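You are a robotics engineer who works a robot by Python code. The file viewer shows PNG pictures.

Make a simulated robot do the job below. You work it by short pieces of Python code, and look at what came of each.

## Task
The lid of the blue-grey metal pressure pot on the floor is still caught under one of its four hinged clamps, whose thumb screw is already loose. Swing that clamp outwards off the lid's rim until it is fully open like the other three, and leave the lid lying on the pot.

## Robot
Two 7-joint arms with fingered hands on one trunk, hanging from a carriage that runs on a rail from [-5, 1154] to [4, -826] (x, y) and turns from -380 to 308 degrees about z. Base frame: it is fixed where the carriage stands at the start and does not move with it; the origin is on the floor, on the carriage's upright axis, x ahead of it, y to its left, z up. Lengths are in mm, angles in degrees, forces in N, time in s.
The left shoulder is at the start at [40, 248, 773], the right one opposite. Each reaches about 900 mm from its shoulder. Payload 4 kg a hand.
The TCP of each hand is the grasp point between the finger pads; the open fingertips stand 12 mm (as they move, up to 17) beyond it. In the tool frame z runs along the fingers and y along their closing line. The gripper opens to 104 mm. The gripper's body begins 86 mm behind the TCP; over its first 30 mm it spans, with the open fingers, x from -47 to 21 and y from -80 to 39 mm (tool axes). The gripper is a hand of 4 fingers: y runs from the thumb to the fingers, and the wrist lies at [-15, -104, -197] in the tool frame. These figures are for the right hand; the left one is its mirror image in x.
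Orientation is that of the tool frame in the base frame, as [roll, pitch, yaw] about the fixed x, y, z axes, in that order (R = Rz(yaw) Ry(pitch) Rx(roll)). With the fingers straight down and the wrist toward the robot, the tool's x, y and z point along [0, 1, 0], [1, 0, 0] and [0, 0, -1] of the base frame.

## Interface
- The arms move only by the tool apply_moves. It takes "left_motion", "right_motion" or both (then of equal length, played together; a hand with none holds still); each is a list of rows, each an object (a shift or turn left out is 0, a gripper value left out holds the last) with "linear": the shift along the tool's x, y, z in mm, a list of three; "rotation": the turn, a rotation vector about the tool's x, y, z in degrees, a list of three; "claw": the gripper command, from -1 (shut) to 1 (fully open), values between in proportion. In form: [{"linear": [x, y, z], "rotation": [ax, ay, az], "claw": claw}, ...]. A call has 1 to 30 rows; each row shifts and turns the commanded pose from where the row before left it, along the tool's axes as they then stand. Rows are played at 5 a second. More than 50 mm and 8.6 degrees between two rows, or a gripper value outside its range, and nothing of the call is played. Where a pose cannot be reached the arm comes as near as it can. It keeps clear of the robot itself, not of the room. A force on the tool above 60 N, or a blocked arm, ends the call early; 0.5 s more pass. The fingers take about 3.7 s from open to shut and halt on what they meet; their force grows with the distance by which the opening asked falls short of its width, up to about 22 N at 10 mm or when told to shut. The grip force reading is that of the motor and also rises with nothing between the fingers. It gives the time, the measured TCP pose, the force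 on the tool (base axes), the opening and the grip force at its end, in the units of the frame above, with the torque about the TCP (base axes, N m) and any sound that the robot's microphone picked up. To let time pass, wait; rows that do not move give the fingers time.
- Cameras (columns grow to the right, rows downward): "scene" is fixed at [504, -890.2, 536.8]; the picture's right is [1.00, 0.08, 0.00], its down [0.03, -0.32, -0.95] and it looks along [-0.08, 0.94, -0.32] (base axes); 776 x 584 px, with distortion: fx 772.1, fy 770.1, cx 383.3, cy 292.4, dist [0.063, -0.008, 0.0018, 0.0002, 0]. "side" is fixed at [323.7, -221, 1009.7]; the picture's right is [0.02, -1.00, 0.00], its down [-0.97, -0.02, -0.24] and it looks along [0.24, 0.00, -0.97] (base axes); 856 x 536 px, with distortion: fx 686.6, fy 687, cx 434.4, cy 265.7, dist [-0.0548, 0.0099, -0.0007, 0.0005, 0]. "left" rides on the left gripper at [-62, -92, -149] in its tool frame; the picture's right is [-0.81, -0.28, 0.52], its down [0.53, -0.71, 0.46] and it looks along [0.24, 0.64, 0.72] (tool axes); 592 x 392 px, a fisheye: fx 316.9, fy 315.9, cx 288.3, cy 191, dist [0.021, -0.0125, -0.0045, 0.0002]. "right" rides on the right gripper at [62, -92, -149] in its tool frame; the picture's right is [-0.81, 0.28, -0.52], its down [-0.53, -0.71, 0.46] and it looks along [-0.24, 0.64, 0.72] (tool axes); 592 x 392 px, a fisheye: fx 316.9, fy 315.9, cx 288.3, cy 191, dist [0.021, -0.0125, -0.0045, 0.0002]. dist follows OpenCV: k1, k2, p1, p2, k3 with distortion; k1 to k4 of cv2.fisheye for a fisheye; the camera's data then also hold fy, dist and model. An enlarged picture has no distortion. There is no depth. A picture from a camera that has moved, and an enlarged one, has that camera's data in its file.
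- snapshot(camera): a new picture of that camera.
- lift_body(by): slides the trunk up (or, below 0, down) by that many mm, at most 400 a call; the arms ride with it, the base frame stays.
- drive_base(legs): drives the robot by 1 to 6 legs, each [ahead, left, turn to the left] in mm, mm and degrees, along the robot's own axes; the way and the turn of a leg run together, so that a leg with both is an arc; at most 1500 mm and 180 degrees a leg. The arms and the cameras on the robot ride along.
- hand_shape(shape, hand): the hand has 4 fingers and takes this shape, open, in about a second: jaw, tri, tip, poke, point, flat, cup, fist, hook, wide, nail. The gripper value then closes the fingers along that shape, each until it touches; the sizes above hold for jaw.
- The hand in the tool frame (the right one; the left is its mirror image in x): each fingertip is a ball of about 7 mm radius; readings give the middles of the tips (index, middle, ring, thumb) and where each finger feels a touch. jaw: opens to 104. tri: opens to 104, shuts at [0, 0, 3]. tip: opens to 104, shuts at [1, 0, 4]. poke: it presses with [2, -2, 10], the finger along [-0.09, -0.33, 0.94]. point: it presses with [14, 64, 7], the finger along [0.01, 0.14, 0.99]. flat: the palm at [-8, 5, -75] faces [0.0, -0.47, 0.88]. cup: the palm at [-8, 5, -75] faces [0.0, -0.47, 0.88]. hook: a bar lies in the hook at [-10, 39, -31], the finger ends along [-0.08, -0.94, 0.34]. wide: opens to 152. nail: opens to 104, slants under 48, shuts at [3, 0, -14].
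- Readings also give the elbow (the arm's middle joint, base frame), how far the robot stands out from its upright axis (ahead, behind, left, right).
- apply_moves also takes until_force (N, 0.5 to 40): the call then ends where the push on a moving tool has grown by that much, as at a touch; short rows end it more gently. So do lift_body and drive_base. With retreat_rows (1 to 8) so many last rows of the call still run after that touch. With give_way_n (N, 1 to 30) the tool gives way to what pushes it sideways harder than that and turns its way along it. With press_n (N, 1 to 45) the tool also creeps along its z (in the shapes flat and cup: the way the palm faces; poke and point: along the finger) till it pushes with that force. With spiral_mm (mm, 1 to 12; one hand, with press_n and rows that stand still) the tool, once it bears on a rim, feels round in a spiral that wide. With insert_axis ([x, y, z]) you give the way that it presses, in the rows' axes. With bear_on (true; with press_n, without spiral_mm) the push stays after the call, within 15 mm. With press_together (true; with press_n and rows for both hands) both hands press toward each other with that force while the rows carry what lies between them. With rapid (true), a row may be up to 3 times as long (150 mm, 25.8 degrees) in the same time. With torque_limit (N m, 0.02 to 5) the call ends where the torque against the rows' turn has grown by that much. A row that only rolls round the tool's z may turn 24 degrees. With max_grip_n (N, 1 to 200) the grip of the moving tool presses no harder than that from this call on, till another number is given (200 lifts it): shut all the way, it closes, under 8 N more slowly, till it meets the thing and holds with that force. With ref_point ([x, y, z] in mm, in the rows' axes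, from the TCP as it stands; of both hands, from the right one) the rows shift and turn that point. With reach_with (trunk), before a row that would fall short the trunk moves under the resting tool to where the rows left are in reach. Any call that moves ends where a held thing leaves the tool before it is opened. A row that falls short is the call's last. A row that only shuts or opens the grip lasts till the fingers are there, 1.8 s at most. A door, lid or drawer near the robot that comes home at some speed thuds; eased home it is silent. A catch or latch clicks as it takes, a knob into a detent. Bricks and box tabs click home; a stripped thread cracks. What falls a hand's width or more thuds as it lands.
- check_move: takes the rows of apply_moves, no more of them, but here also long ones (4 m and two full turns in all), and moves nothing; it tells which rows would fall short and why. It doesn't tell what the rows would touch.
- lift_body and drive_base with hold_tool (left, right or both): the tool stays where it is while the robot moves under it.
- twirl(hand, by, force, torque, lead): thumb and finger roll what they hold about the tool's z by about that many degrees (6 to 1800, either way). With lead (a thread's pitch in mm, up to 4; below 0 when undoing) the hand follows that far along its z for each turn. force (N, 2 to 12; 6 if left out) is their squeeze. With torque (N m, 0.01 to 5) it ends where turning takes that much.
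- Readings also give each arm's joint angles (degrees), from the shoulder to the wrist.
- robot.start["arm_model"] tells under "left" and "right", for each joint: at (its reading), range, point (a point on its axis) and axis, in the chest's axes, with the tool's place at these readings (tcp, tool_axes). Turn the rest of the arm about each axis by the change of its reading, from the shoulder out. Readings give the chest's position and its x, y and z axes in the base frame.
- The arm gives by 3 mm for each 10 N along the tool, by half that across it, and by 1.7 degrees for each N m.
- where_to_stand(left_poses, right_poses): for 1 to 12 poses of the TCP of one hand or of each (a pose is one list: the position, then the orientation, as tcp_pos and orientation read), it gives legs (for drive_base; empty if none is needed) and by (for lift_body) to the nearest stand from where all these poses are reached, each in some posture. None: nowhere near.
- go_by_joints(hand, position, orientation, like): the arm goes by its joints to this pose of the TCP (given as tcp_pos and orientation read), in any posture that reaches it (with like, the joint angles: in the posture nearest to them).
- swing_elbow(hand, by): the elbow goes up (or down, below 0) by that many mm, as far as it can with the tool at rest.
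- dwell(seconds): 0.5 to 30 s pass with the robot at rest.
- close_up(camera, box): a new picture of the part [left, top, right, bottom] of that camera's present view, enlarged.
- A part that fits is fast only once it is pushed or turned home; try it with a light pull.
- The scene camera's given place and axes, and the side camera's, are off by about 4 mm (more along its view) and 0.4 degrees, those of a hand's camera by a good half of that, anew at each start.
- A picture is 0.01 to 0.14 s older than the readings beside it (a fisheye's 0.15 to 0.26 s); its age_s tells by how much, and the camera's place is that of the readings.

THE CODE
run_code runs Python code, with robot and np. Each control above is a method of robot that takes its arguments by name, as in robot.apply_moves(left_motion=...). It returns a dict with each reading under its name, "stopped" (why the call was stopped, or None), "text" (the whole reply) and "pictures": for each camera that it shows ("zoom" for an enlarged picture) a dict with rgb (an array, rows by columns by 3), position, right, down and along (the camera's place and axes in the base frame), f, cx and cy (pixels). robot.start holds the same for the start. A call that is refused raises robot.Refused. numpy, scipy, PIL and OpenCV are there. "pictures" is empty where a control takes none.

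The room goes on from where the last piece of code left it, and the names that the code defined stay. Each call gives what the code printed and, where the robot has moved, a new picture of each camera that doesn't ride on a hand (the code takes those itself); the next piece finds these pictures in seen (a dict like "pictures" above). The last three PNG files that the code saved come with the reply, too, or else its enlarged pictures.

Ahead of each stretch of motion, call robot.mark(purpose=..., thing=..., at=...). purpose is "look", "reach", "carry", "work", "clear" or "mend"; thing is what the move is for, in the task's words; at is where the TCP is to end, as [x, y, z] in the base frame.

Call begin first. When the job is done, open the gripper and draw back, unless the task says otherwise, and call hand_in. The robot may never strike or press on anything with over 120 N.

Request:
begin()

```text
The code runs in /workdir/runs/start0.
time_s: 0.0
left_tcp_pos: [388.4, 9.0, 372.8]
left_orientation: [180.0, 0.0, 90.0]
left_contact_force: [0.7, -0.7, 0.8]
left_wrist_torque: [0.01, -0.01, 0.0]
left_grip_width: 103.5
left_gripper_force: 0.1
left_shape: jaw
left_fingertips: [[-6.4, 58.4, 3.0], [11.6, 58.6, 3.7], [27.3, 60.4, 0.0], [0.5, -58.6, 1.9]]
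left_joint angles: [-4.8, 2.9, -41.7, 120.6, -24.6, -85.9, 36.8]
left_elbow: [36.3, 244.2, 445.3]
right_tcp_pos: [364.4, -443.3, 382.5]
right_orientation: [-180.0, 0.0, 90.0]
right_contact_force: [-0.2, -0.2, -0.6]
right_wrist_torque: [0.0, 0.03, 0.0]
right_grip_width: 103.7
right_gripper_force: 0.0
right_shape: jaw
right_fingertips: [[6.1, 58.2, 3.1], [-11.4, 59.4, 3.8], [-28.4, 58.7, 0.3], [-0.4, -58.9, 1.9]]
right_joint angles: [-53.8, 56.1, 30.7, 126.6, 44.5, -45.6, 21.9]
right_elbow: [-80.8, -528.0, 650.9]
trunk travel left (down, up): [-55.0, 708.0]
robot x, y, heading: [0.8, -0.4, -0.0]
stands out: [465.0, 149.0, 322.0, 603.0]
chest position: [-0.7, 0.2, 772.8]
chest axes: [[1.0, 0.0, 0.0], [0.0, 1.0, 0.0], [0.0, 0.0, 1.0]]
at 0 s; pictures: scene, side
```

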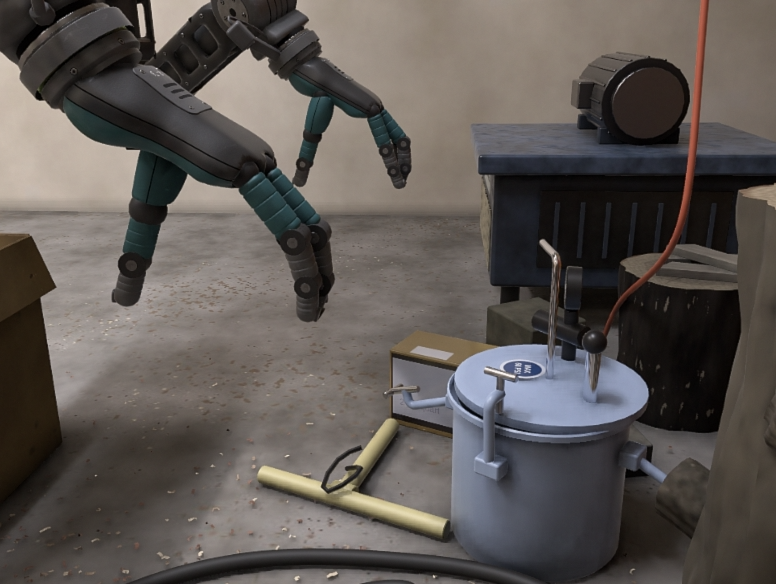

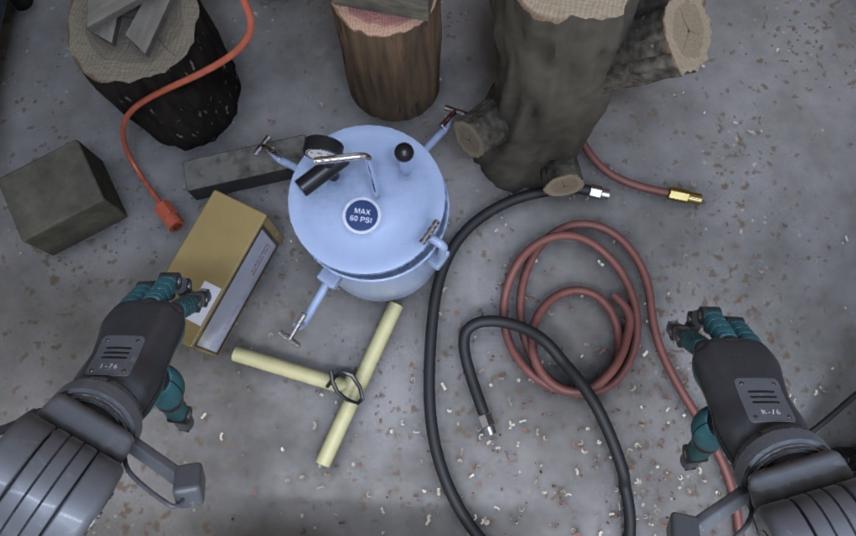

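```python
from PIL import Image
def save(p,name): Image.fromarray(p['rgb']).save(name)
z1=robot.close_up(camera='scene',box=[440,340,560,500])['pictures']['zoom']
z2=robot.close_up(camera='side',box=[390,195,480,285])['pictures']['zoom']
z3=robot.close_up(camera='scene',box=[370,220,700,584])['pictures']['zoom']
for i,z in enumerate([z1,z2,z3]):
    save(z,f'z{i+1}.png'); print({k:(v if k!='rgb' else v.shape) for k,v in z.items()})
print(robot.start.keys())
print(robot.start['arm_model'])
```

```text
{'position': array([ 504. , -890.2,  536.8]), 'right': array([0.9964, 0.0849, 0.    ]), 'down': array([ 0.0272, -0.3195, -0.9472]), 'along': array([-0.0804,  0.9438, -0.3207]), 'f': 2827.2, 'cx': -37.5, 'cy': -173.8, 'age_s': 0.106, 'rgb': (584, 776, 3)}
{'position': array([ 323.7, -221. , 1009.7]), 'right': array([ 0.0182, -0.9998,  0.    ]), 'down': array([-0.9699, -0.0177, -0.2427]), 'along': array([ 0.2427,  0.0044, -0.9701]), 'f': 4093.1, 'cx': 424.4, 'cy': 421.3, 'age_s': 0.094, 'rgb': (537, 856, 3)}
{'position': array([ 504. , -890.2,  536.8]), 'right': array([0.9964, 0.0849, 0.    ]), 'down': array([ 0.0272, -0.3195, -0.9472]), 'along': array([-0.0804,  0.9438, -0.3207]), 'f': 1245.2, 'cx': 149.2, 'cy': 116.9, 'age_s': 0.106, 'rgb': (584, 776, 3)}
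dict_keys(['stopped', 'text', 'time_s', 'left_tcp_pos', 'left_orientation', 'left_contact_force', 'left_wrist_torque', 'left_grip_width', 'left_gripper_force', 'left_shape', 'left_fingertips', 'left_joint angles', 'left_elbow', 'right_tcp_pos', 'right_orientation', 'right_contact_force', 'right_wrist_torque', 'right_grip_width', 'right_gripper_force', 'right_shape', 'right_fingertips', 'right_joint angles', 'right_elbow', 'trunk travel left (down, up)', 'robot x, y, heading', 'stands out', 'chest position', 'chest axes', 'pictures', 'arm_model'])
{'left': {'at': [-4.84, 2.85, -41.69, 120.55, -24.63, -85.88, 36.78], 'range': [[-66.0, 170.0], [-23.0, 147.0], [-147.0, 147.0], [2.0, 144.0], [-164.0, 164.0], [-115.0, 115.0], [-172.0, 172.0]], 'point': [[40.0, 176.5, 0.0], [40.0, 248.3, 0.0], [31.8, 253.1, -96.9], [35.5, 244.0, -325.9], [121.4, 167.7, -306.1], [284.3, 25.0, -204.9], [317.4, 24.9, -248.8]], 'axis': [[0.0, -1.0, 0.0], [0.9964, 0.0, -0.0843], [0.0842, -0.0497, 0.9952], [-0.6658, -0.7459, 0.0191], [-0.6812, 0.5973, -0.4233], [-0.4784, -0.8009, -0.3602], [-0.6017, 0.0002, 0.7987]], 'slides': [False, False, False, False, False, False, False], 'tcp': [388.7, 9.9, -402.2], 'tool_axes': [[0.0001, 1.0, -0.0001], [1.0, -0.0001, -0.0002], [-0.0002, -0.0001, -1.0]]}, 'right': {'at': [-53.76, 56.11, 30.67, 126.62, 44.48, -45.63, 21.86], 'range': [[-66.0, 170.0], [-23.0, 147.0], [-147.0, 147.0], [2.0, 144.0], [-164.0, 164.0], [-115.0, 115.0], [-172.0, 172.0]], 'point': [[40.0, -176.5, 0.0], [40.0, -248.3, 0.0], [-3.8, -329.1, -32.1], [-79.8, -526.4, -120.6], [31.6, -522.1, -154.8], [258.8, -458.3, -192.8], [291.9, -458.2, -236.8]], 'axis': [[0.0, -1.0, 0.0], [-0.5911, 0.0, 0.8066], [-0.4498, -0.8301, -0.3296], [0.2743, -0.4796, 0.8335], [0.9505, 0.2669, -0.1593], [0.2981, -0.9279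, 0.2241], [0.6018, 0.0005, -0.7987]], 'slides': [False, False, False, False, False, False, False], 'tcp': [363.2, -443.2, -390.1], 'tool_axes': [[-0.0007, 1.0, 0.0], [1.0, 0.0007, 0.0], [0.0, 0.0, -1.0]]}}
at 0 s; pictures: z1.png, z2.png, z3.png
```

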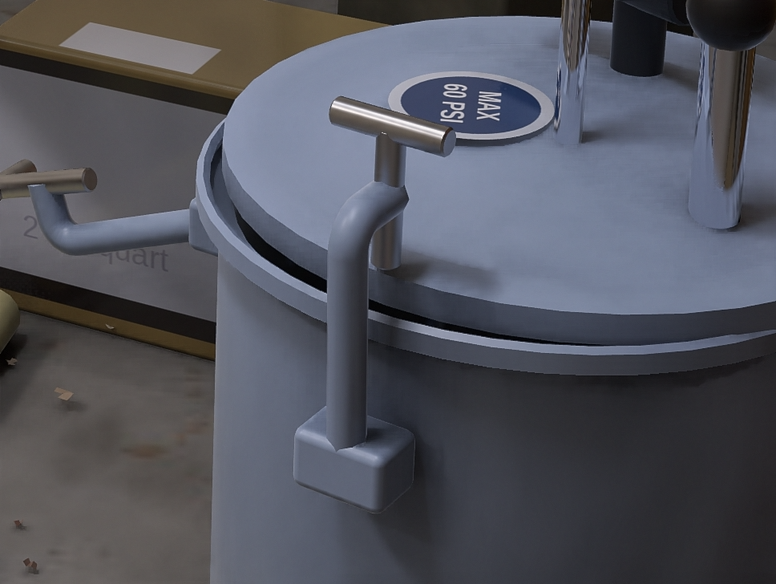

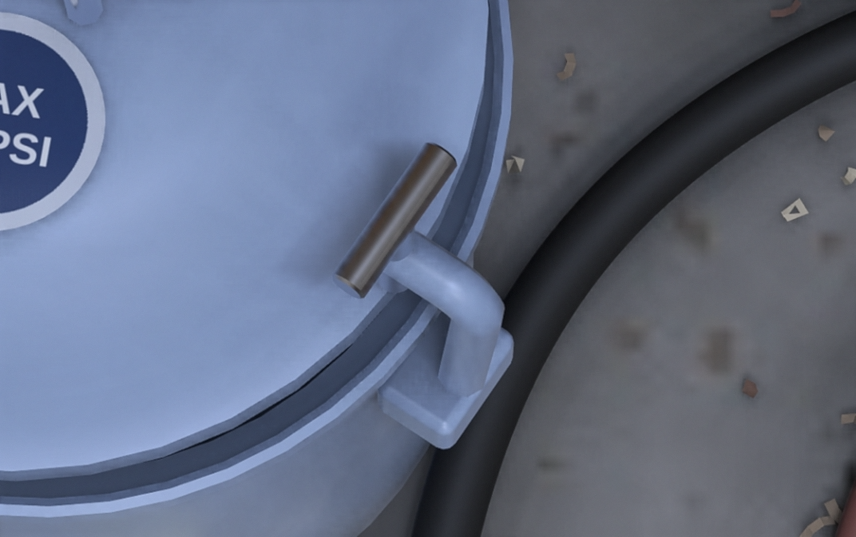

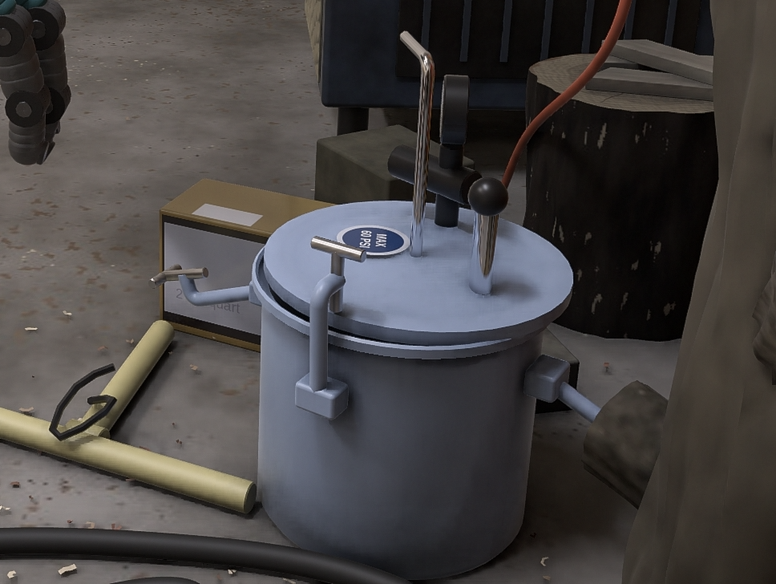

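```python
z4=robot.close_up(camera='side',box=[260,250,360,360])['pictures']['zoom']
z5=robot.close_up(camera='scene',box=[370,365,480,435])['pictures']['zoom']
z6=robot.close_up(camera='side',box=[235,90,490,360])['pictures']['zoom']
for i,z in enumerate([z4,z5,z6]):
    save(z,f'z{i+4}.png'); print({k:(v if k!='rgb' else v.shape) for k,v in z.items()})
def ray(p,u,v):
    d=p['right']*(u-p['cx'])/p['f']+p['down']*(v-p['cy'])/p['f']+p['along']
    return np.array(p['position'],float),d/np.linalg.norm(d)
def tri(*obs):
    A=np.zeros((3,3));b=np.zeros(3);rs=[ray(*o) for o in obs]
    for o,d in rs:
        M=np.eye(3)-np.outer(d,d);A+=M;b+=M@o
    x=np.linalg.solve(A,b)
    return x.round(1),[round(float(np.linalg.norm(np.cross(x-o,d))),1) for o,d in rs]
def proj(p,x):
    d=np.array(x)-p['position'];z=d@p['along']
    return np.array([p['cx']+p['f']*(d@p['right'])/z,p['cy']+p['f']*(d@p['down'])/z])
print('Tend near robot',tri((z1,336,110),(z2,350,285)))
print('Tend far',tri((z1,449,141),(z2,441,155)))
print('Tmid',tri((z1,392,125),(z2,396,220)))
print('arm base',tri((z1,347,440),(z2,461,380)))
print('bend',tri((z1,350,222),(z2,478,305)))
print('sticker',tri((z1,472,107),(z2,-3,121)))
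```

```text
{'position': array([ 323.7, -221. , 1009.7]), 'right': array([ 0.0182, -0.9998,  0.    ]), 'down': array([-0.9699, -0.0177, -0.2427]), 'along': array([ 0.2427,  0.0044, -0.9701]), 'f': 3336.2, 'cx': 1034.8, 'cy': 76.2, 'age_s': 0.094, 'rgb': (537, 856, 3)}
{'position': array([ 504. , -890.2,  536.8]), 'right': array([0.9964, 0.0849, 0.    ]), 'down': array([ 0.0272, -0.3195, -0.9472]), 'along': array([-0.0804,  0.9438, -0.3207]), 'f': 5454.8, 'cx': 94.1, 'cy': -468.1, 'age_s': 0.106, 'rgb': (584, 776, 3)}
{'position': array([ 323.7, -221. , 1009.7]), 'right': array([ 0.0182, -0.9998,  0.    ]), 'down': array([-0.9699, -0.0177, -0.2427]), 'along': array([ 0.2427,  0.0044, -0.9701]), 'f': 1355.5, 'cx': 571.2, 'cy': 349.2, 'age_s': 0.094, 'rgb': (537, 856, 3)}
Tend near robot (array([ 545.6, -202.3,  227.3]), [1.4, 1.4])
Tend far (array([ 573.3, -219.8,  227.5]), [1.0, 1.0])
Tmid (array([ 559.4, -211.1,  227.5]), [1.2, 1.2])
arm base (array([ 550.1, -224.9,  141.7]), [0.3, 0.3])
bend (array([ 548.3, -227.9,  207.3]), [0.7, 0.7])
sticker (array([ 589. , -127. ,  195.9]), [1.2, 1.2])
at 0 s; pictures: z4.png, z5.png, z6.png
```

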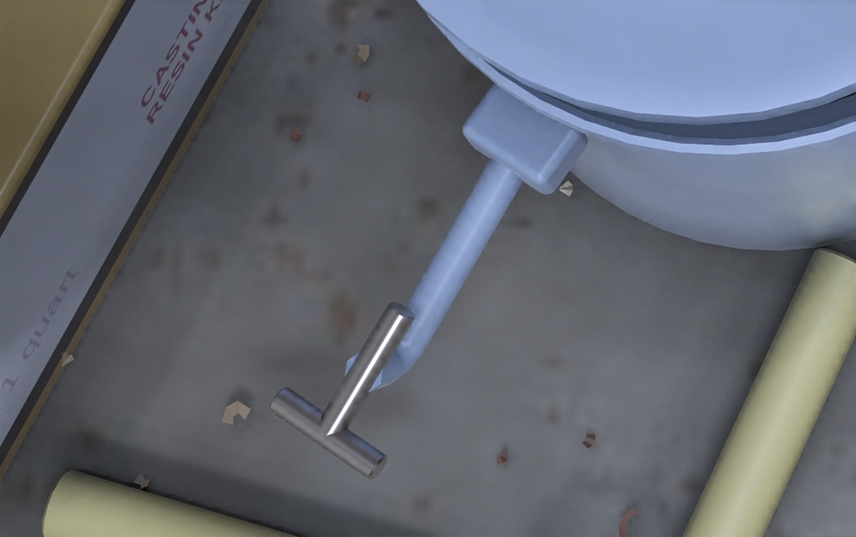

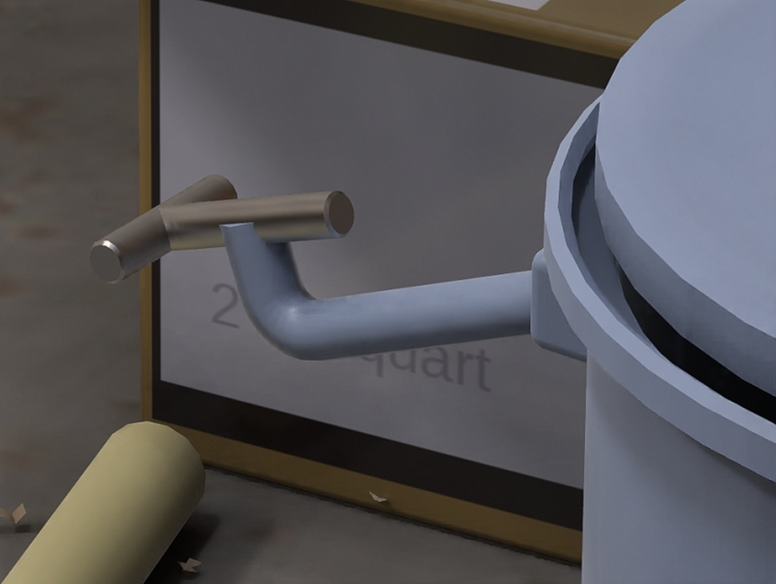

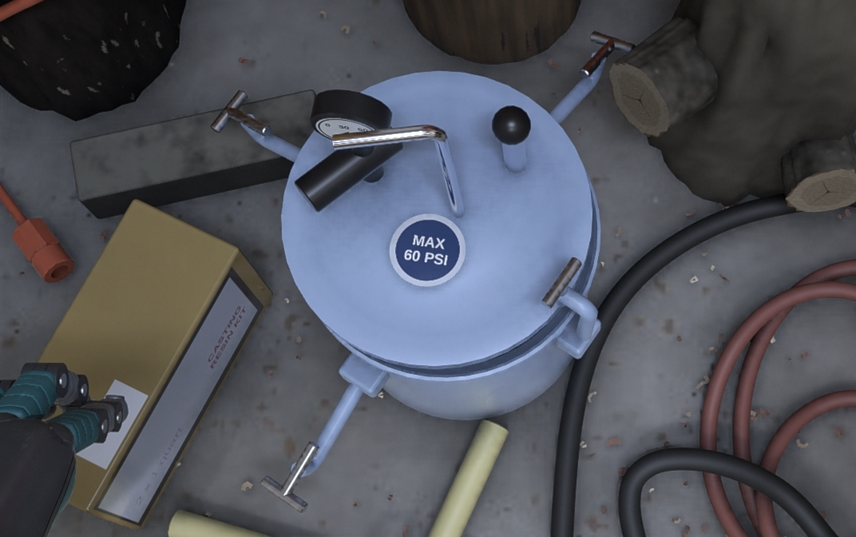

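```python
print('open T end a',tri((z5,107,261),(z4,378,468)))
print('open T end b',tri((z5,222,188),(z4,279,399)))
print('open T mid',tri((z5,168,226),(z4,328,433)))
print('open screw tip',tri((z5,340,214),(z4,402,311)))
print('open arm exit',tri((z5,535,302),(z4,505,172)))
print('open bend',tri((z5,300,330),(z4,400,358)))
# block corners of the closed clamp
print('blk top outer corner (robot side)',tri((z1,295,431),(z2,446,432)))
print('blk top outer corner (far side)',tri((z1,380,460),(z2,511,335)))
print('blk bottom outer corner (robot side)',tri((z1,296,482),(z2,446,449)))
print('screw tip',tri((z1,386,265),(z2,392,282)))
from scipy.optimize import least_squares
def onz(p,u,v,z):
    o,d=ray(p,u,v);return o+d*(z-o[2])/d[2]
lid_side=[(z6,282,220),(z6,442,71),(z6,591,215),(z6,440,365),(z6,330,324),(z6,552,115),(z2,0,472),(z2,200,424),(z2,330,333),(z2,484,60)]
lid_scene=[(z1,223,140),(z1,500,16),(z1,350,36),(z1,600,315),(z1,450,293),(z1,280,222),(z3,573,275),(z3,520,226),(z3,520,319)]
def circ_res(q,obs):
    c=q[:3];n=np.array([q[4],q[5],1.]);n/=np.linalg.norm(n);r=[]
    for p,u,v in obs:
        o,d=ray(p,u,v);x=o+d*((c-o)@n)/(d@n);r.append(np.linalg.norm(x-c)-q[3])
    return r
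s=least_squares(circ_res,[610,-135,195,100,0,0],args=(lid_side+lid_scene,));print('lid',s.x.round(3),np.round(s.fun,1))
z7=robot.close_up(camera='scene',box=[465,435,525,490])['pictures']['zoom'];save(z7,'z7.png')
z8=robot.close_up(camera='scene',box=[590,400,720,540])['pictures']['zoom'];save(z8,'z8.png')
z9=robot.snapshot(camera='right')['pictures']['right'];save(z9,'z9.png')
for z in (z7,z8,z9): print({k:(v if k!='rgb' else v.shape) for k,v in z.items()})
```

```text
open T end a (array([434.9, -43. , 116.5]), [0.8, 0.8])
open T end b (array([452.9, -15.4, 118. ]), [0.7, 0.7])
open T mid (array([444.2, -29. , 116.7]), [0.6, 0.6])
open screw tip (array([475.1, -49.4, 130.2]), [0.9, 0.9])
open arm exit (array([511.1, -74.9, 128.7]), [3.6, 3.6])
open bend (array([467.4, -44.7, 105.4]), [0.1, 0.1])
blk top outer corner (robot side) (array([ 537.2, -221.9,  142.2]), [1.1, 1.1])
blk top outer corner (far side) (array([ 559.1, -235.8,  142.9]), [1.3, 1.3])
blk bottom outer corner (robot side) (array([ 537.7, -222. ,  126.5]), [0.7, 0.7])
screw tip (array([ 559.2, -210. ,  186.1]), [0.4, 0.4])
lid [ 6.16760e+02 -1.29459e+02  1.84683e+02  9.87220e+01 -1.30000e-02
 -4.00000e-03] [ 0.9  2.1  0.2 -0.5 -1.3  2.7  0.1 -1.8 -3.   0.6  2.1  0.4  1.   1.4
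  0.9  1.2 -1.  -2.6 -3.4]
{'position': array([ 504. , -890.2,  536.8]), 'right': array([0.9964, 0.0849, 0.    ]), 'down': array([ 0.0272, -0.3195, -0.9472]), 'along': array([-0.0804,  0.9438, -0.3207]), 'f': 8240.8, 'cx': -798.1, 'cy': -1517.8, 'age_s': 0.106, 'rgb': (584, 776, 3)}
{'position': array([ 504. , -890.2,  536.8]), 'right': array([0.9964, 0.0849, 0.    ]), 'down': array([ 0.0272, -0.3195, -0.9472]), 'along': array([-0.0804,  0.9438, -0.3207]), 'f': 3244.0, 'cx': -739.1, 'cy': -446.4, 'age_s': 0.106, 'rgb': (584, 776, 3)}
{'position': array([ 270.1, -381.2,  532.2]), 'right': array([ 0.2767, -0.8104,  0.5164]), 'down': array([-0.7129, -0.5334, -0.4552]), 'along': array([ 0.6443, -0.2422, -0.7254]), 'f': 316.9, 'cx': 288.3, 'cy': 191.0, 'fy': 315.9, 'dist': array([ 0.021 , -0.0125, -0.0045,  0.0002]), 'model': 'fisheye', 'age_s': 0.243, 'rgb': (392, 592, 3)}
at 0 s; pictures: z7.png, z8.png, z9.png
```

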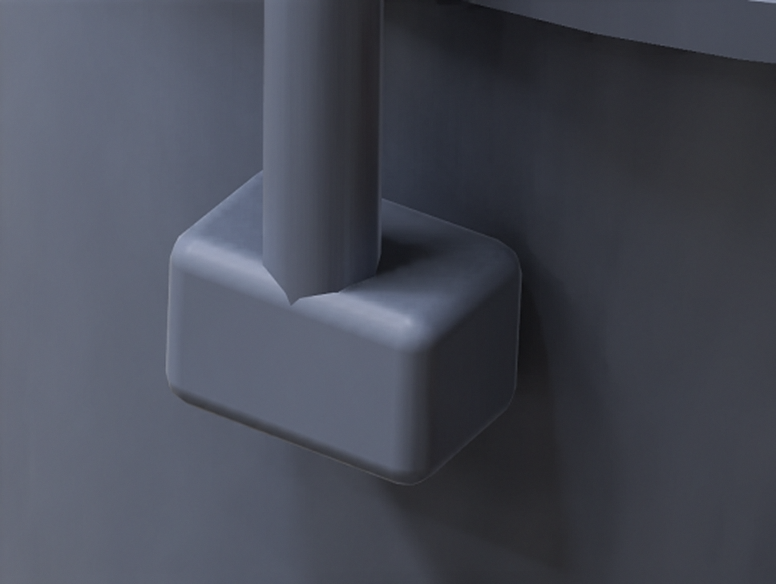

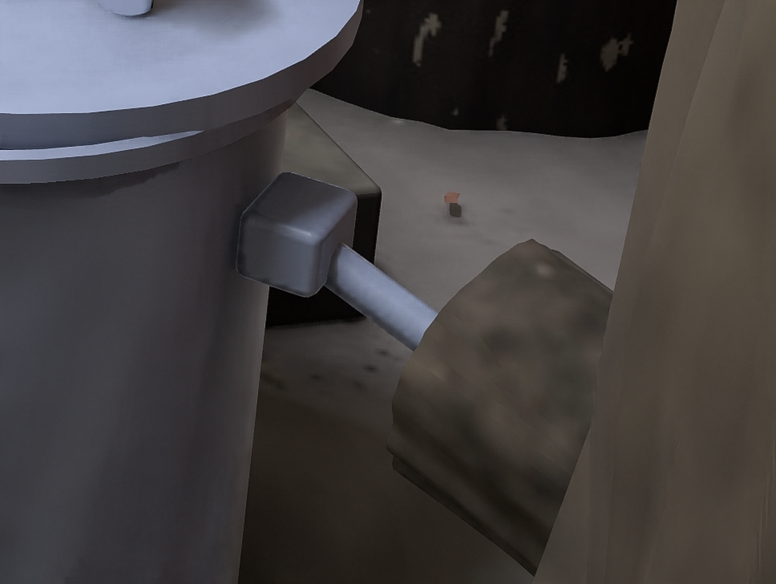

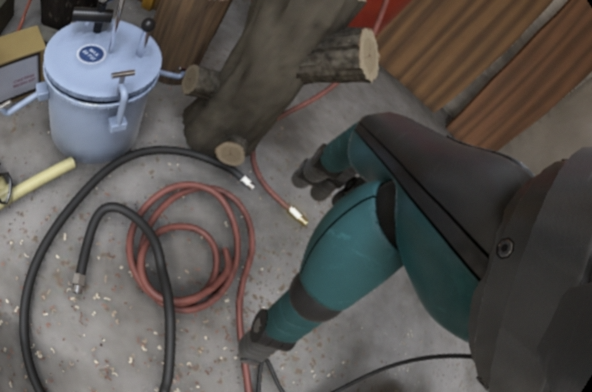

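```python
import cv2
from scipy.spatial.transform import Rotation as Rot, Slerp
za=robot.close_up(camera='right',box=[20,0,280,180])['pictures']['zoom'];save(za,'za.png')
zb=robot.close_up(camera='side',box=[420,80,660,240])['pictures']['zoom'];save(zb,'zb.png')
for z in (za,zb): print({k:(v if k!='rgb' else v.shape) for k,v in z.items()})
print('pipe end',tri((z3,405,36),(z6,334,142)))
print('pipe bend',tri((z3,427,60),(z6,440,133)))
print('knob',tri((z3,487,196),(z6,511,124)))
T0=np.array([559.4,-211.1,227.5]);print('T in hand cam',proj(za,T0))
ang=np.radians(-32.6)
tt=np.array([np.cos(ang),np.sin(ang),0]); uu=np.array([np.sin(ang),-np.cos(ang),0]); up=np.array([0,0,1.])
H0=T0+16.3*uu-93.7*up;print(H0,tt,uu,np.cross(up,uu))
R0=np.column_stack([-uu,tt,-up])
def Rh(a): return Rot.from_rotvec(np.radians(a)*tt).as_matrix()
def pose(r): return np.array(r['right_tcp_pos'],float),Rot.from_euler('xyz',r['right_orientation'],degrees=True).as_matrix()
def rows_from(p,R,way):
    rows=[]
    for w in way:
        q,Q=w[0],w[1]
        row={'linear':(R.T@(q-p)).round(3).tolist(),'rotation':np.degrees(Rot.from_matrix(R.T@Q).as_rotvec()).round(3).tolist()}
        if len(w)>2 and w[2] is not None: row['claw']=float(w[2])
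        rows.append(row);p,R=q,Q
    return rows
p,R=pose(robot.start)
for phi in (40,50,60):
    way=[(T0+40*up,R0),(T0+3*up,R0)]
    for a in np.linspace(0,110,9)[1:]:
        Q=Rh(a/110*phi)@R0
        way.append((H0+Rh(a)@(T0-H0)-Q@np.array([0,0,3.]),Q))
    print(phi,way[-1][0].round(),robot.check_move(right_motion=rows_from(p,R,way))['text'])
```

```text
{'position': array([ 270.1, -381.2,  532.2]), 'right': array([ 0.2767, -0.8104,  0.5164]), 'down': array([-0.7129, -0.5334, -0.4552]), 'along': array([ 0.6443, -0.2422, -0.7254]), 'f': 437.9, 'cx': 603.3, 'cy': 518.9, 'age_s': 0.243, 'rgb': (592, 592, 3)}
{'position': array([ 323.7, -221. , 1009.7]), 'right': array([ 0.0182, -0.9998,  0.    ]), 'down': array([-0.9699, -0.0177, -0.2427]), 'along': array([ 0.2427,  0.0044, -0.9701]), 'f': 2282.0, 'cx': 73.7, 'cy': 621.9, 'age_s': 0.094, 'rgb': (537, 856, 3)}
pipe end (array([605.9, -87.6, 325.7]), [1.9, 1.9])
pipe bend (array([ 612.6, -144.7,  325.7]), [1.5, 1.5])
knob (array([ 650. , -178.8,  251.4]), [2.2, 2.2])
T in hand cam [346.04766877 329.65098426]
[ 550.6180362  -224.83197407  133.8       ] [ 0.8424524  -0.53877079  0.        ] [-0.53877079 -0.8424524   0.        ] [ 0.8424524  -0.53877079  0.        ]
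40 [ 499. -305.  119.] every row is in reach
right fingertips at the last pose, as now bent (base frame): [[550.0, -331.0, 121.0], [544.0, -342.0, 110.0], [536.0, -355.0, 102.0], [449.0, -272.0, 118.0]]
50 [ 499. -306.  119.] every row is in reach
right fingertips at the last pose, as now bent (base frame): [[550.0, -331.0, 122.0], [545.0, -341.0, 108.0], [538.0, -352.0, 98.0], [449.0, -272.0, 118.0]]
60 [ 499. -306.  119.] every row is in reach
right fingertips at the last pose, as now bent (base frame): [[549.0, -332.0, 123.0], [546.0, -339.0, 107.0], [540.0, -349.0, 95.0], [449.0, -272.0, 118.0]]
at 0 s; pictures: scene, side, za.png, zb.png
```

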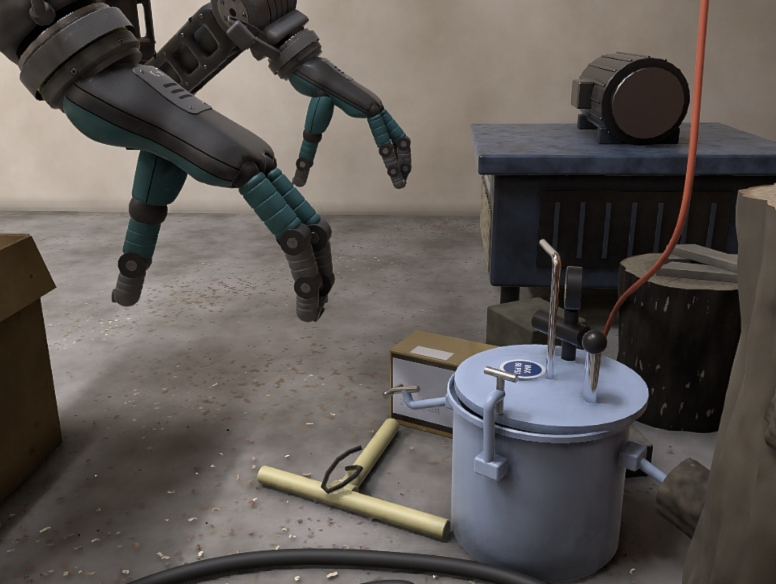

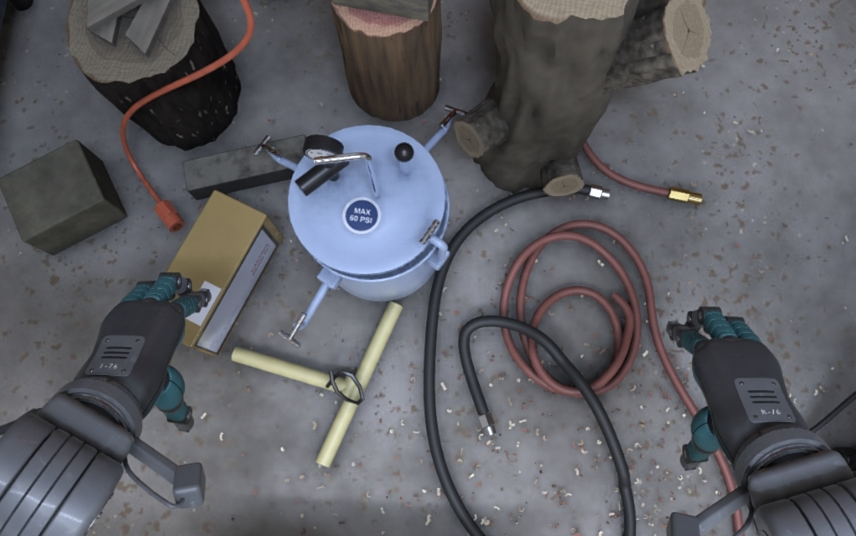

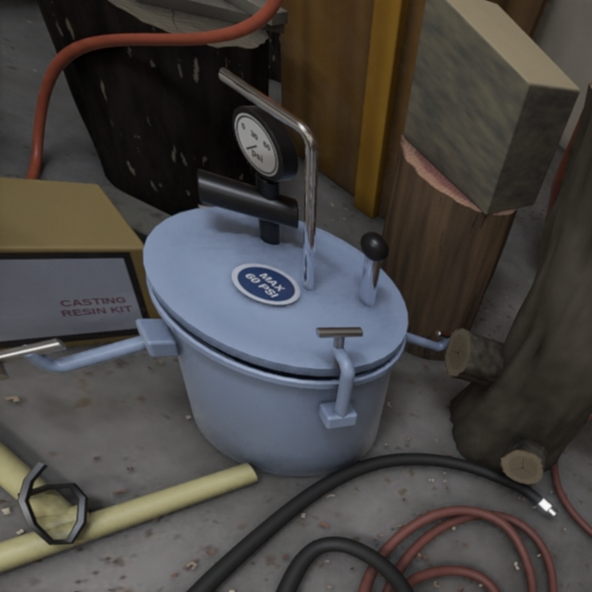

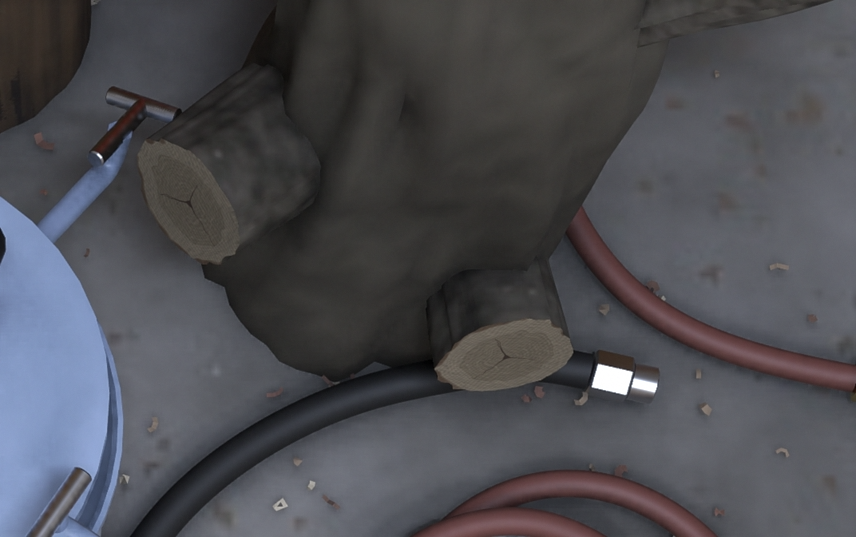

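```python
print('stub near',tri((za,522,466),(zb,505,355)))
print('stub left',tri((za,459,353),(zb,190,201)))
zc=robot.close_up(camera='right',box=[85,60,160,140])['pictures']['zoom'];save(zc,'zc.png')
print({k:(v if k!='rgb' else v.shape) for k,v in zc.items()},proj(zc,T0))
from PIL import ImageDraw
def tips(r,h='right'):
    p=np.array(r[h+'_tcp_pos']);R=Rot.from_euler('xyz',r[h+'_orientation'],degrees=True).as_matrix()
    return np.array([p+R@np.array(t) for t in r[h+'_fingertips']])
def overlay(z,pts,name,rad=7):
    im=Image.fromarray(z['rgb']).copy();d=ImageDraw.Draw(im)
    for x in pts:
        u,v=proj(z,x);r=rad*z['f']/((np.array(x)-z['position'])@z['along'])
        d.ellipse([u-r,v-r,u+r,v+r],outline=(255,255,0));d.ellipse([u-1,v-1,u+1,v+1],fill=(255,0,0))
    im.save(name)
zd=robot.close_up(camera='scene',box=[280,110,430,220])['pictures']['zoom'];overlay(zd,tips(robot.start,'left'),'zd.png')
ze=robot.close_up(camera='side',box=[640,295,780,480])['pictures']['zoom'];overlay(ze,tips(robot.start,'right'),'ze.png')
```

```text
stub near (array([ 681.5, -400.3,   69.8]), [2.9, 2.9])
stub left (array([ 720.1, -259.6,  138.5]), [2.5, 2.5])
{'position': array([ 270.1, -381.2,  532.2]), 'right': array([ 0.2767, -0.8104,  0.5164]), 'down': array([-0.7129, -0.5334, -0.4552]), 'along': array([ 0.6443, -0.2422, -0.7254]), 'f': 1621.8, 'cx': 1290.3, 'cy': 852.3, 'age_s': 0.243, 'rgb': (592, 592, 3)} [337.54404933 151.40012852]
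at 0 s; pictures: zc.png, zd.png, ze.png
```

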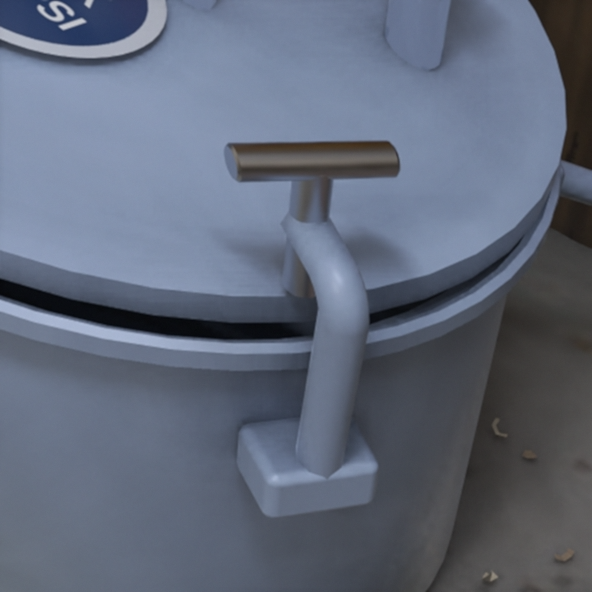

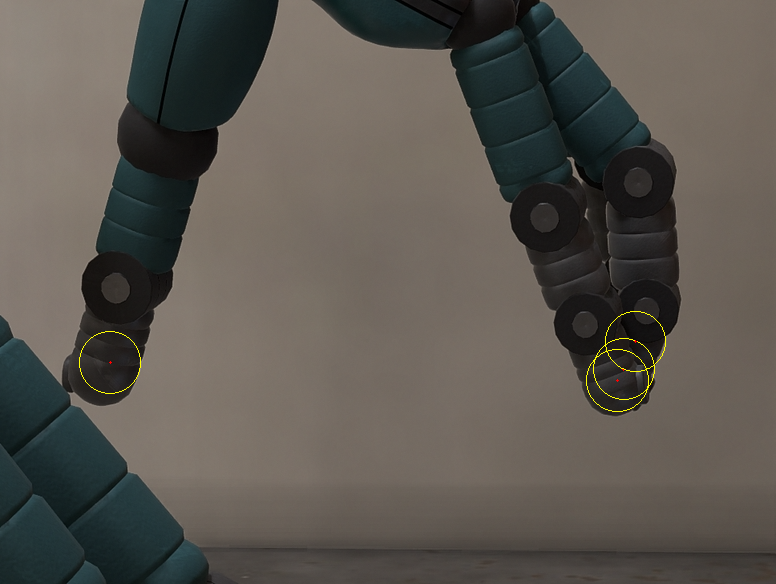

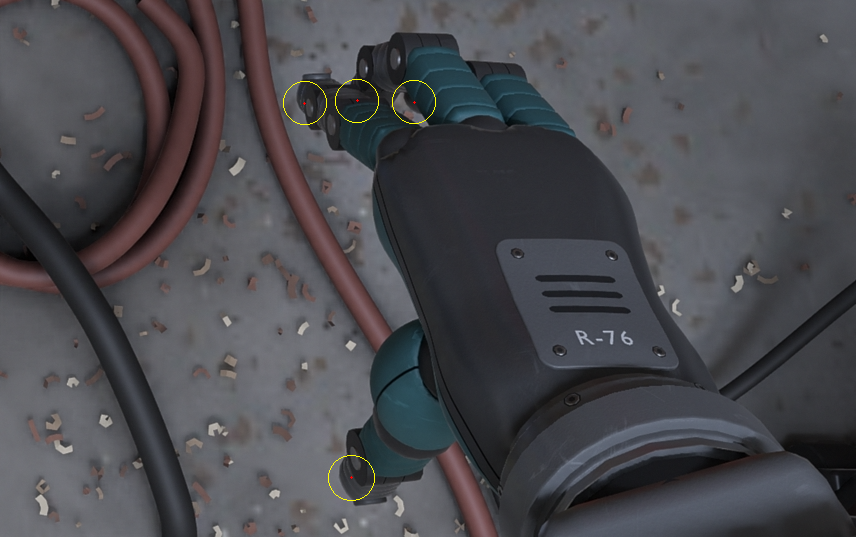

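```python
print(tri((z1,392,125),(z2,396,220),(zc,313,161)))
T1=np.array([558.0,-206.5,226.0])
pre=T1+28*up
robot.mark(purpose='reach',thing='the hinged clamp that still holds the lid',at=(T1+3*up).tolist())
r=robot.hand_shape(shape='tip',hand='right');print(r['right_fingertips'])
p,R=pose(r)
def smooth(s): return s*s*(3-2*s)
def cl(w): return -1+2*w/104
sl=Slerp([0,1],Rot.from_matrix([R,R0]));n=13;way=[]
for i in range(1,n+1):
    s=smooth(i/n);q=p+(pre-p)*s;q[2]=p[2]+(pre[2]-p[2])*s**1.8
    way.append((q,sl(s).as_matrix(),cl(104+(54-104)*min(1,i/10))))
rows=rows_from(p,R,way)
print(robot.check_move(right_motion=rows)['text'])
r=robot.apply_moves(right_motion=rows);print(r['text'])
a1=robot.close_up(camera='scene',box=[430,300,570,420])['pictures']['zoom'];overlay(a1,tips(r),'a1.png')
a2=robot.close_up(camera='side',box=[370,170,500,290])['pictures']['zoom'];overlay(a2,tips(r),'a2.png')
a3=robot.close_up(camera='right',box=[200,170,380,350])['pictures']['zoom'];overlay(a3,tips(r),'a3.png')
```

```text
(array([ 558.6, -209.3,  225.4]), [0.9, 3.2, 3.2])
[[-0.5, 58.0, 3.1], [-9.4, -4.2, -41.9], [-24.5, -7.1, -50.3], [-0.4, -58.9, 1.9]]
every row is in reach
right fingertips at the last pose, as now bent (base frame): [[606.0, -237.0, 251.0], [549.0, -212.0, 296.0], [537.0, -223.0, 304.0], [507.0, -174.0, 252.0]]
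time_s: 4.0
left_tcp_pos: [388.5, 8.8, 372.8]
left_orientation: [180.0, 0.0, 90.0]
left_contact_force: [-0.3, 0.1, 0.5]
left_wrist_torque: [-0.01, -0.03, -0.01]
left_grip_width: 103.5
left_gripper_force: 0.1
left_shape: jaw
left_fingertips: [[-6.4, 58.4, 3.0], [11.6, 58.6, 3.7], [27.3, 60.4, 0.0], [0.5, -58.6, 1.9]]
left_joint angles: [-4.8, 2.8, -41.7, 120.5, -24.6, -85.9, 36.8]
left_elbow: [34.2, 245.1, 451.0]
right_tcp_pos: [556.6, -206.8, 254.6]
right_orientation: [-180.0, 0.2, 57.8]
right_contact_force: [-0.7, -0.3, 0.3]
right_wrist_torque: [0.02, 0.01, 0.02]
right_grip_width: 53.0
right_gripper_force: 0.1
right_shape: tip
right_fingertips: [[-0.1, 34.0, 3.2], [-9.2, -4.4, -47.2], [-25.1, -7.5, -54.9], [0.1, -35.7, 3.2]]
right_joint angles: [14.1, 15.0, -30.0, 86.4, -13.1, -73.9, 64.4]
right_elbow: [142.4, -317.2, 473.0]
right joints allow a turn about the tool's z of: [100.0, -160.0]
trunk travel left (down, up): [-55.0, 708.0]
robot x, y, heading: [0.8, -0.4, -0.0]
stands out: [608.0, 94.0, 322.0, 393.0]
chest position: [-0.6, -0.0, 772.8]
chest axes: [[1.0, 0.0, 0.0], [0.0, 1.0, -0.0001], [0.0, 0.0001, 1.0]]
at 4 s; pictures: scene, side, a1.png, a2.png, a3.png
```

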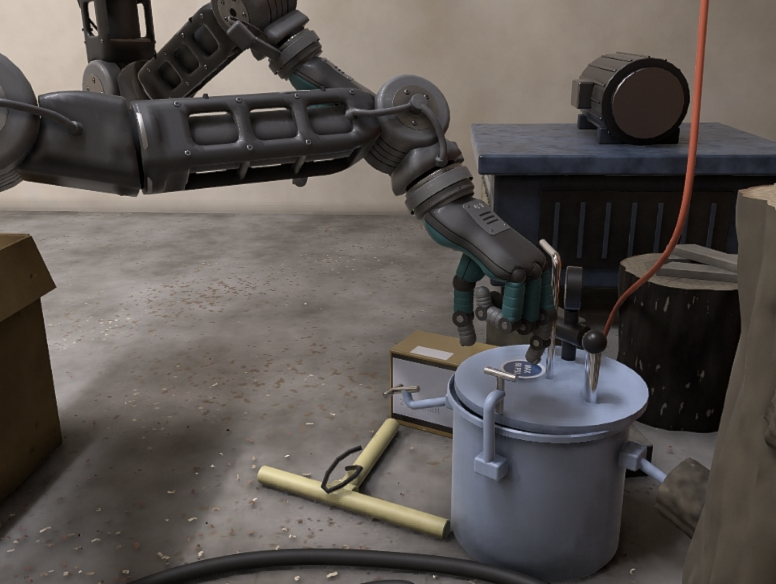

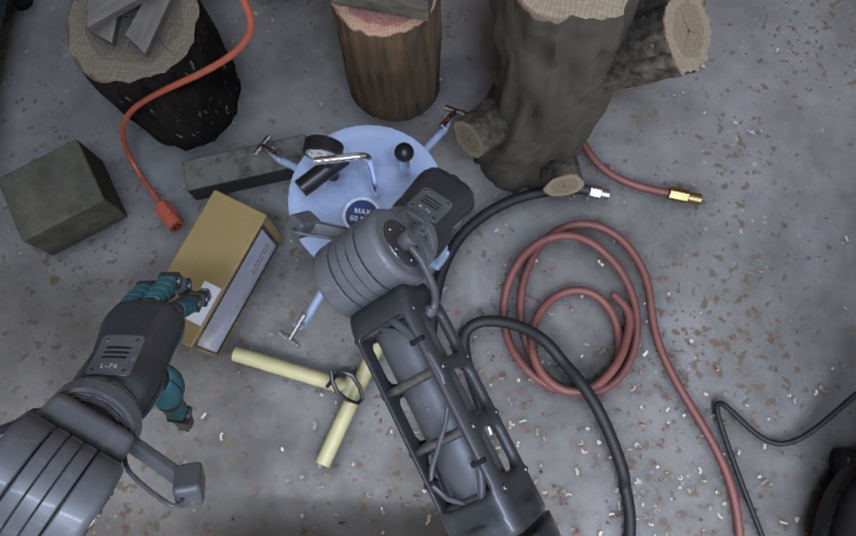

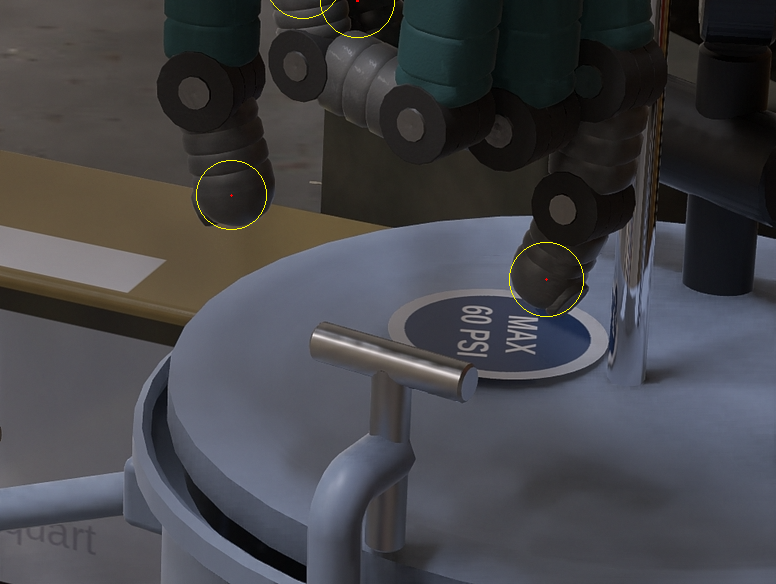

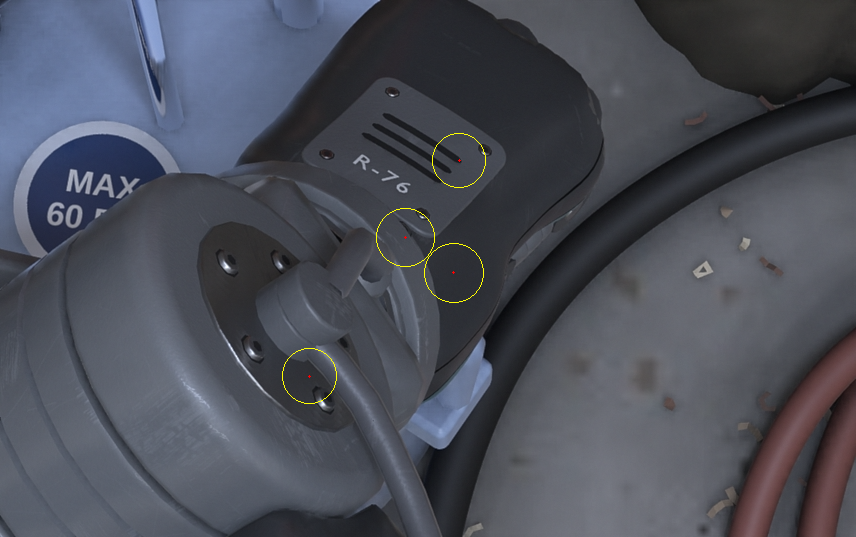

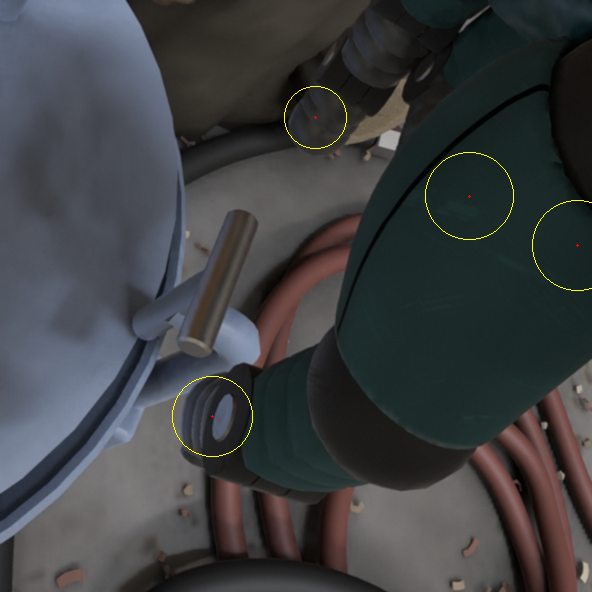

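```python
e1=tri((a1,319,340),(a3,195,346));e2=tri((a1,468,382),(a3,242,218));print(e1,e2)
m=(e1[0]+e2[0])/2;d=e2[0]-e1[0];print(m,d,np.linalg.norm(d),np.degrees(np.arctan2(d[1],d[0])))
print(tri((a1,319,340),(a3,195,346),(zc,231,162)),tri((a1,468,382),(a3,242,218),(zc,395,159)))
print(tips(r).round(1))
print('index seen',tri((a1,547,277),(a3,318,120)))
print('screw tip',tri((a1,385,545),(a3,146,325)))
print('arm base',tri((z1,347,438),(zc,320,462)), 'T',tri((z1,392,125),(zc,313,161)))
p,R=pose(r);print('T in tool',R.T@(m-p))
```

```text
(array([ 543.9, -200.1,  225.8]), [0.5, 0.5]) (array([ 571.8, -217.5,  225.7]), [0.7, 0.7])
[ 557.85 -208.8   225.75] [ 27.9 -17.4  -0.1] 32.881301677397126 -31.94997144633319
(array([ 543.3, -199.6,  225.1]), [1.3, 0.8, 1.7]) (array([ 571.5, -217.6,  225.1]), [1.3, 0.3, 1.2])
[[ 585.3 -225.   251.4]
 [ 548.1 -212.1  301.8]
 [ 537.  -223.9  309.6]
 [ 526.4 -187.7  251.4]]
index seen (array([ 584.9, -225.3,  251.8]), [0.4, 0.4])
screw tip (array([ 558. , -209. ,  185.5]), [0.9, 0.9])
arm base (array([ 548.7, -222.4,  139.1]), [1.9, 1.9]) T (array([ 557.8, -207. ,  224. ]), [1.5, 1.5])
T in tool [-0.92557944  2.12349401 28.85340666]
at 4 s; pictures: none, as the robot has not moved
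```

```python
T=np.array([557.9,-208.7,225.6])
g=T+3.0*up+0.4*tt
p,R=pose(r)
way=[(p+(g-p)*s,R,cl(w)) for s,w in ((0.25,54),(0.65,50),(0.92,46),(1,43))]
r=robot.apply_moves(right_motion=rows_from(p,R,way),max_grip_n=10)
def show(r):
    print({k:r[k] for k in r if k.startswith('right') or k in('stopped','time_s') or 'sound' in k})
show(r);print(tips(r).round(1))
b1=robot.close_up(camera='scene',box=[450,330,560,420])['pictures']['zoom'];overlay(b1,tips(r),'b1.png')
b3=robot.close_up(camera='right',box=[220,170,360,310])['pictures']['zoom'];overlay(b3,tips(r),'b3.png')
p,R=pose(r);off=R.T@(T-(tips(r)[0]+tips(r)[3])/2);print('offset',off)
if np.abs(off).max()<1.6 and not r['stopped']:
    r=robot.apply_moves(right_motion=[{'claw':cl(18)}],max_grip_n=10);print(r['text'])
    b1=robot.close_up(camera='scene',box=[450,330,560,420])['pictures']['zoom'];overlay(b1,tips(r),'b1.png')
    b3=robot.close_up(camera='right',box=[220,170,360,310])['pictures']['zoom'];overlay(b3,tips(r),'b3.png')
```

```text
{'stopped': None, 'time_s': 5.3, 'right_tcp_pos': [558.3, -207.9, 228.8], 'right_orientation': [180.0, 0.1, 57.6], 'right_contact_force': [0.1, -0.7, 0.6], 'right_wrist_torque': [0.03, 0.01, -0.01], 'right_grip_width': 43.9, 'right_gripper_force': 0.1, 'right_shape': 'tip', 'right_fingertips': [[0.9, 29.1, 3.5], [-9.2, -4.4, -47.2], [-25.0, -7.2, -55.3], [0.4, -29.2, 3.2]], 'right_joint angles': [14.4, 14.0, -30.3, 81.3, -14.3, -69.8, 65.9], 'right_elbow': [143.3, -312.2, 469.7], "right joints allow a turn about the tool's z of": [90.0, -150.0]}
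[[ 583.3 -222.7  225.3]
 [ 549.7 -213.2  276. ]
 [ 538.9 -225.1  284.1]
 [ 533.9 -191.9  225.6]]
offset [-1.53420665  0.14093027 -0.14845189]
time_s: 7.0
left_tcp_pos: [388.0, 9.3, 372.7]
left_orientation: [180.0, 0.0, 90.0]
left_contact_force: [-0.5, -0.3, 0.2]
left_mean force: [0.19, 0.13, -0.07]
left_wrist_torque: [-0.02, 0.01, -0.01]
left_grip_width: 103.5
left_gripper_force: 0.0
left_shape: jaw
left_fingertips: [[-6.4, 58.4, 3.0], [11.6, 58.6, 3.7], [27.3, 60.4, 0.0], [0.5, -58.6, 1.9]]
left_joint angles: [-4.8, 2.8, -41.7, 120.5, -24.6, -85.9, 36.8]
left_elbow: [34.2, 245.1, 451.0]
right_tcp_pos: [557.3, -207.1, 228.7]
right_orientation: [180.0, 0.0, 57.3]
right_contact_force: [-1.2, 1.2, -0.1]
right_mean force: [-0.82, 0.78, 0.03]
right_wrist_torque: [0.01, 0.02, -0.03]
right_grip_width: 31.5
right_gripper_force: 9.8
right_shape: tip
right_fingertips: [[0.4, 21.0, 3.2], [-8.5, -3.0, -57.1], [-25.7, -4.9, -65.6], [-0.6, -23.2, 2.7]]
right_touch: [[0.7, 17.0, 3.4], -, -, [-0.5, -17.1, 3.3]]
right_joint angles: [14.4, 13.9, -30.2, 81.3, -14.3, -70.0, 66.0]
right_elbow: [145.2, -310.7, 468.5]
right joints allow a turn about the tool's z of: [90.0, -150.0]
trunk travel left (down, up): [-55.0, 708.0]
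robot x, y, heading: [0.8, -0.4, -0.0]
stands out: [604.0, 94.0, 323.0, 387.0]
chest position: [-1.0, 0.4, 772.8]
chest axes: [[1.0, 0.0, -0.0002], [0.0, 1.0, 0.0002], [0.0002, -0.0002, 1.0]]
at 7 s; pictures: scene, side, b1.png, b3.png
```

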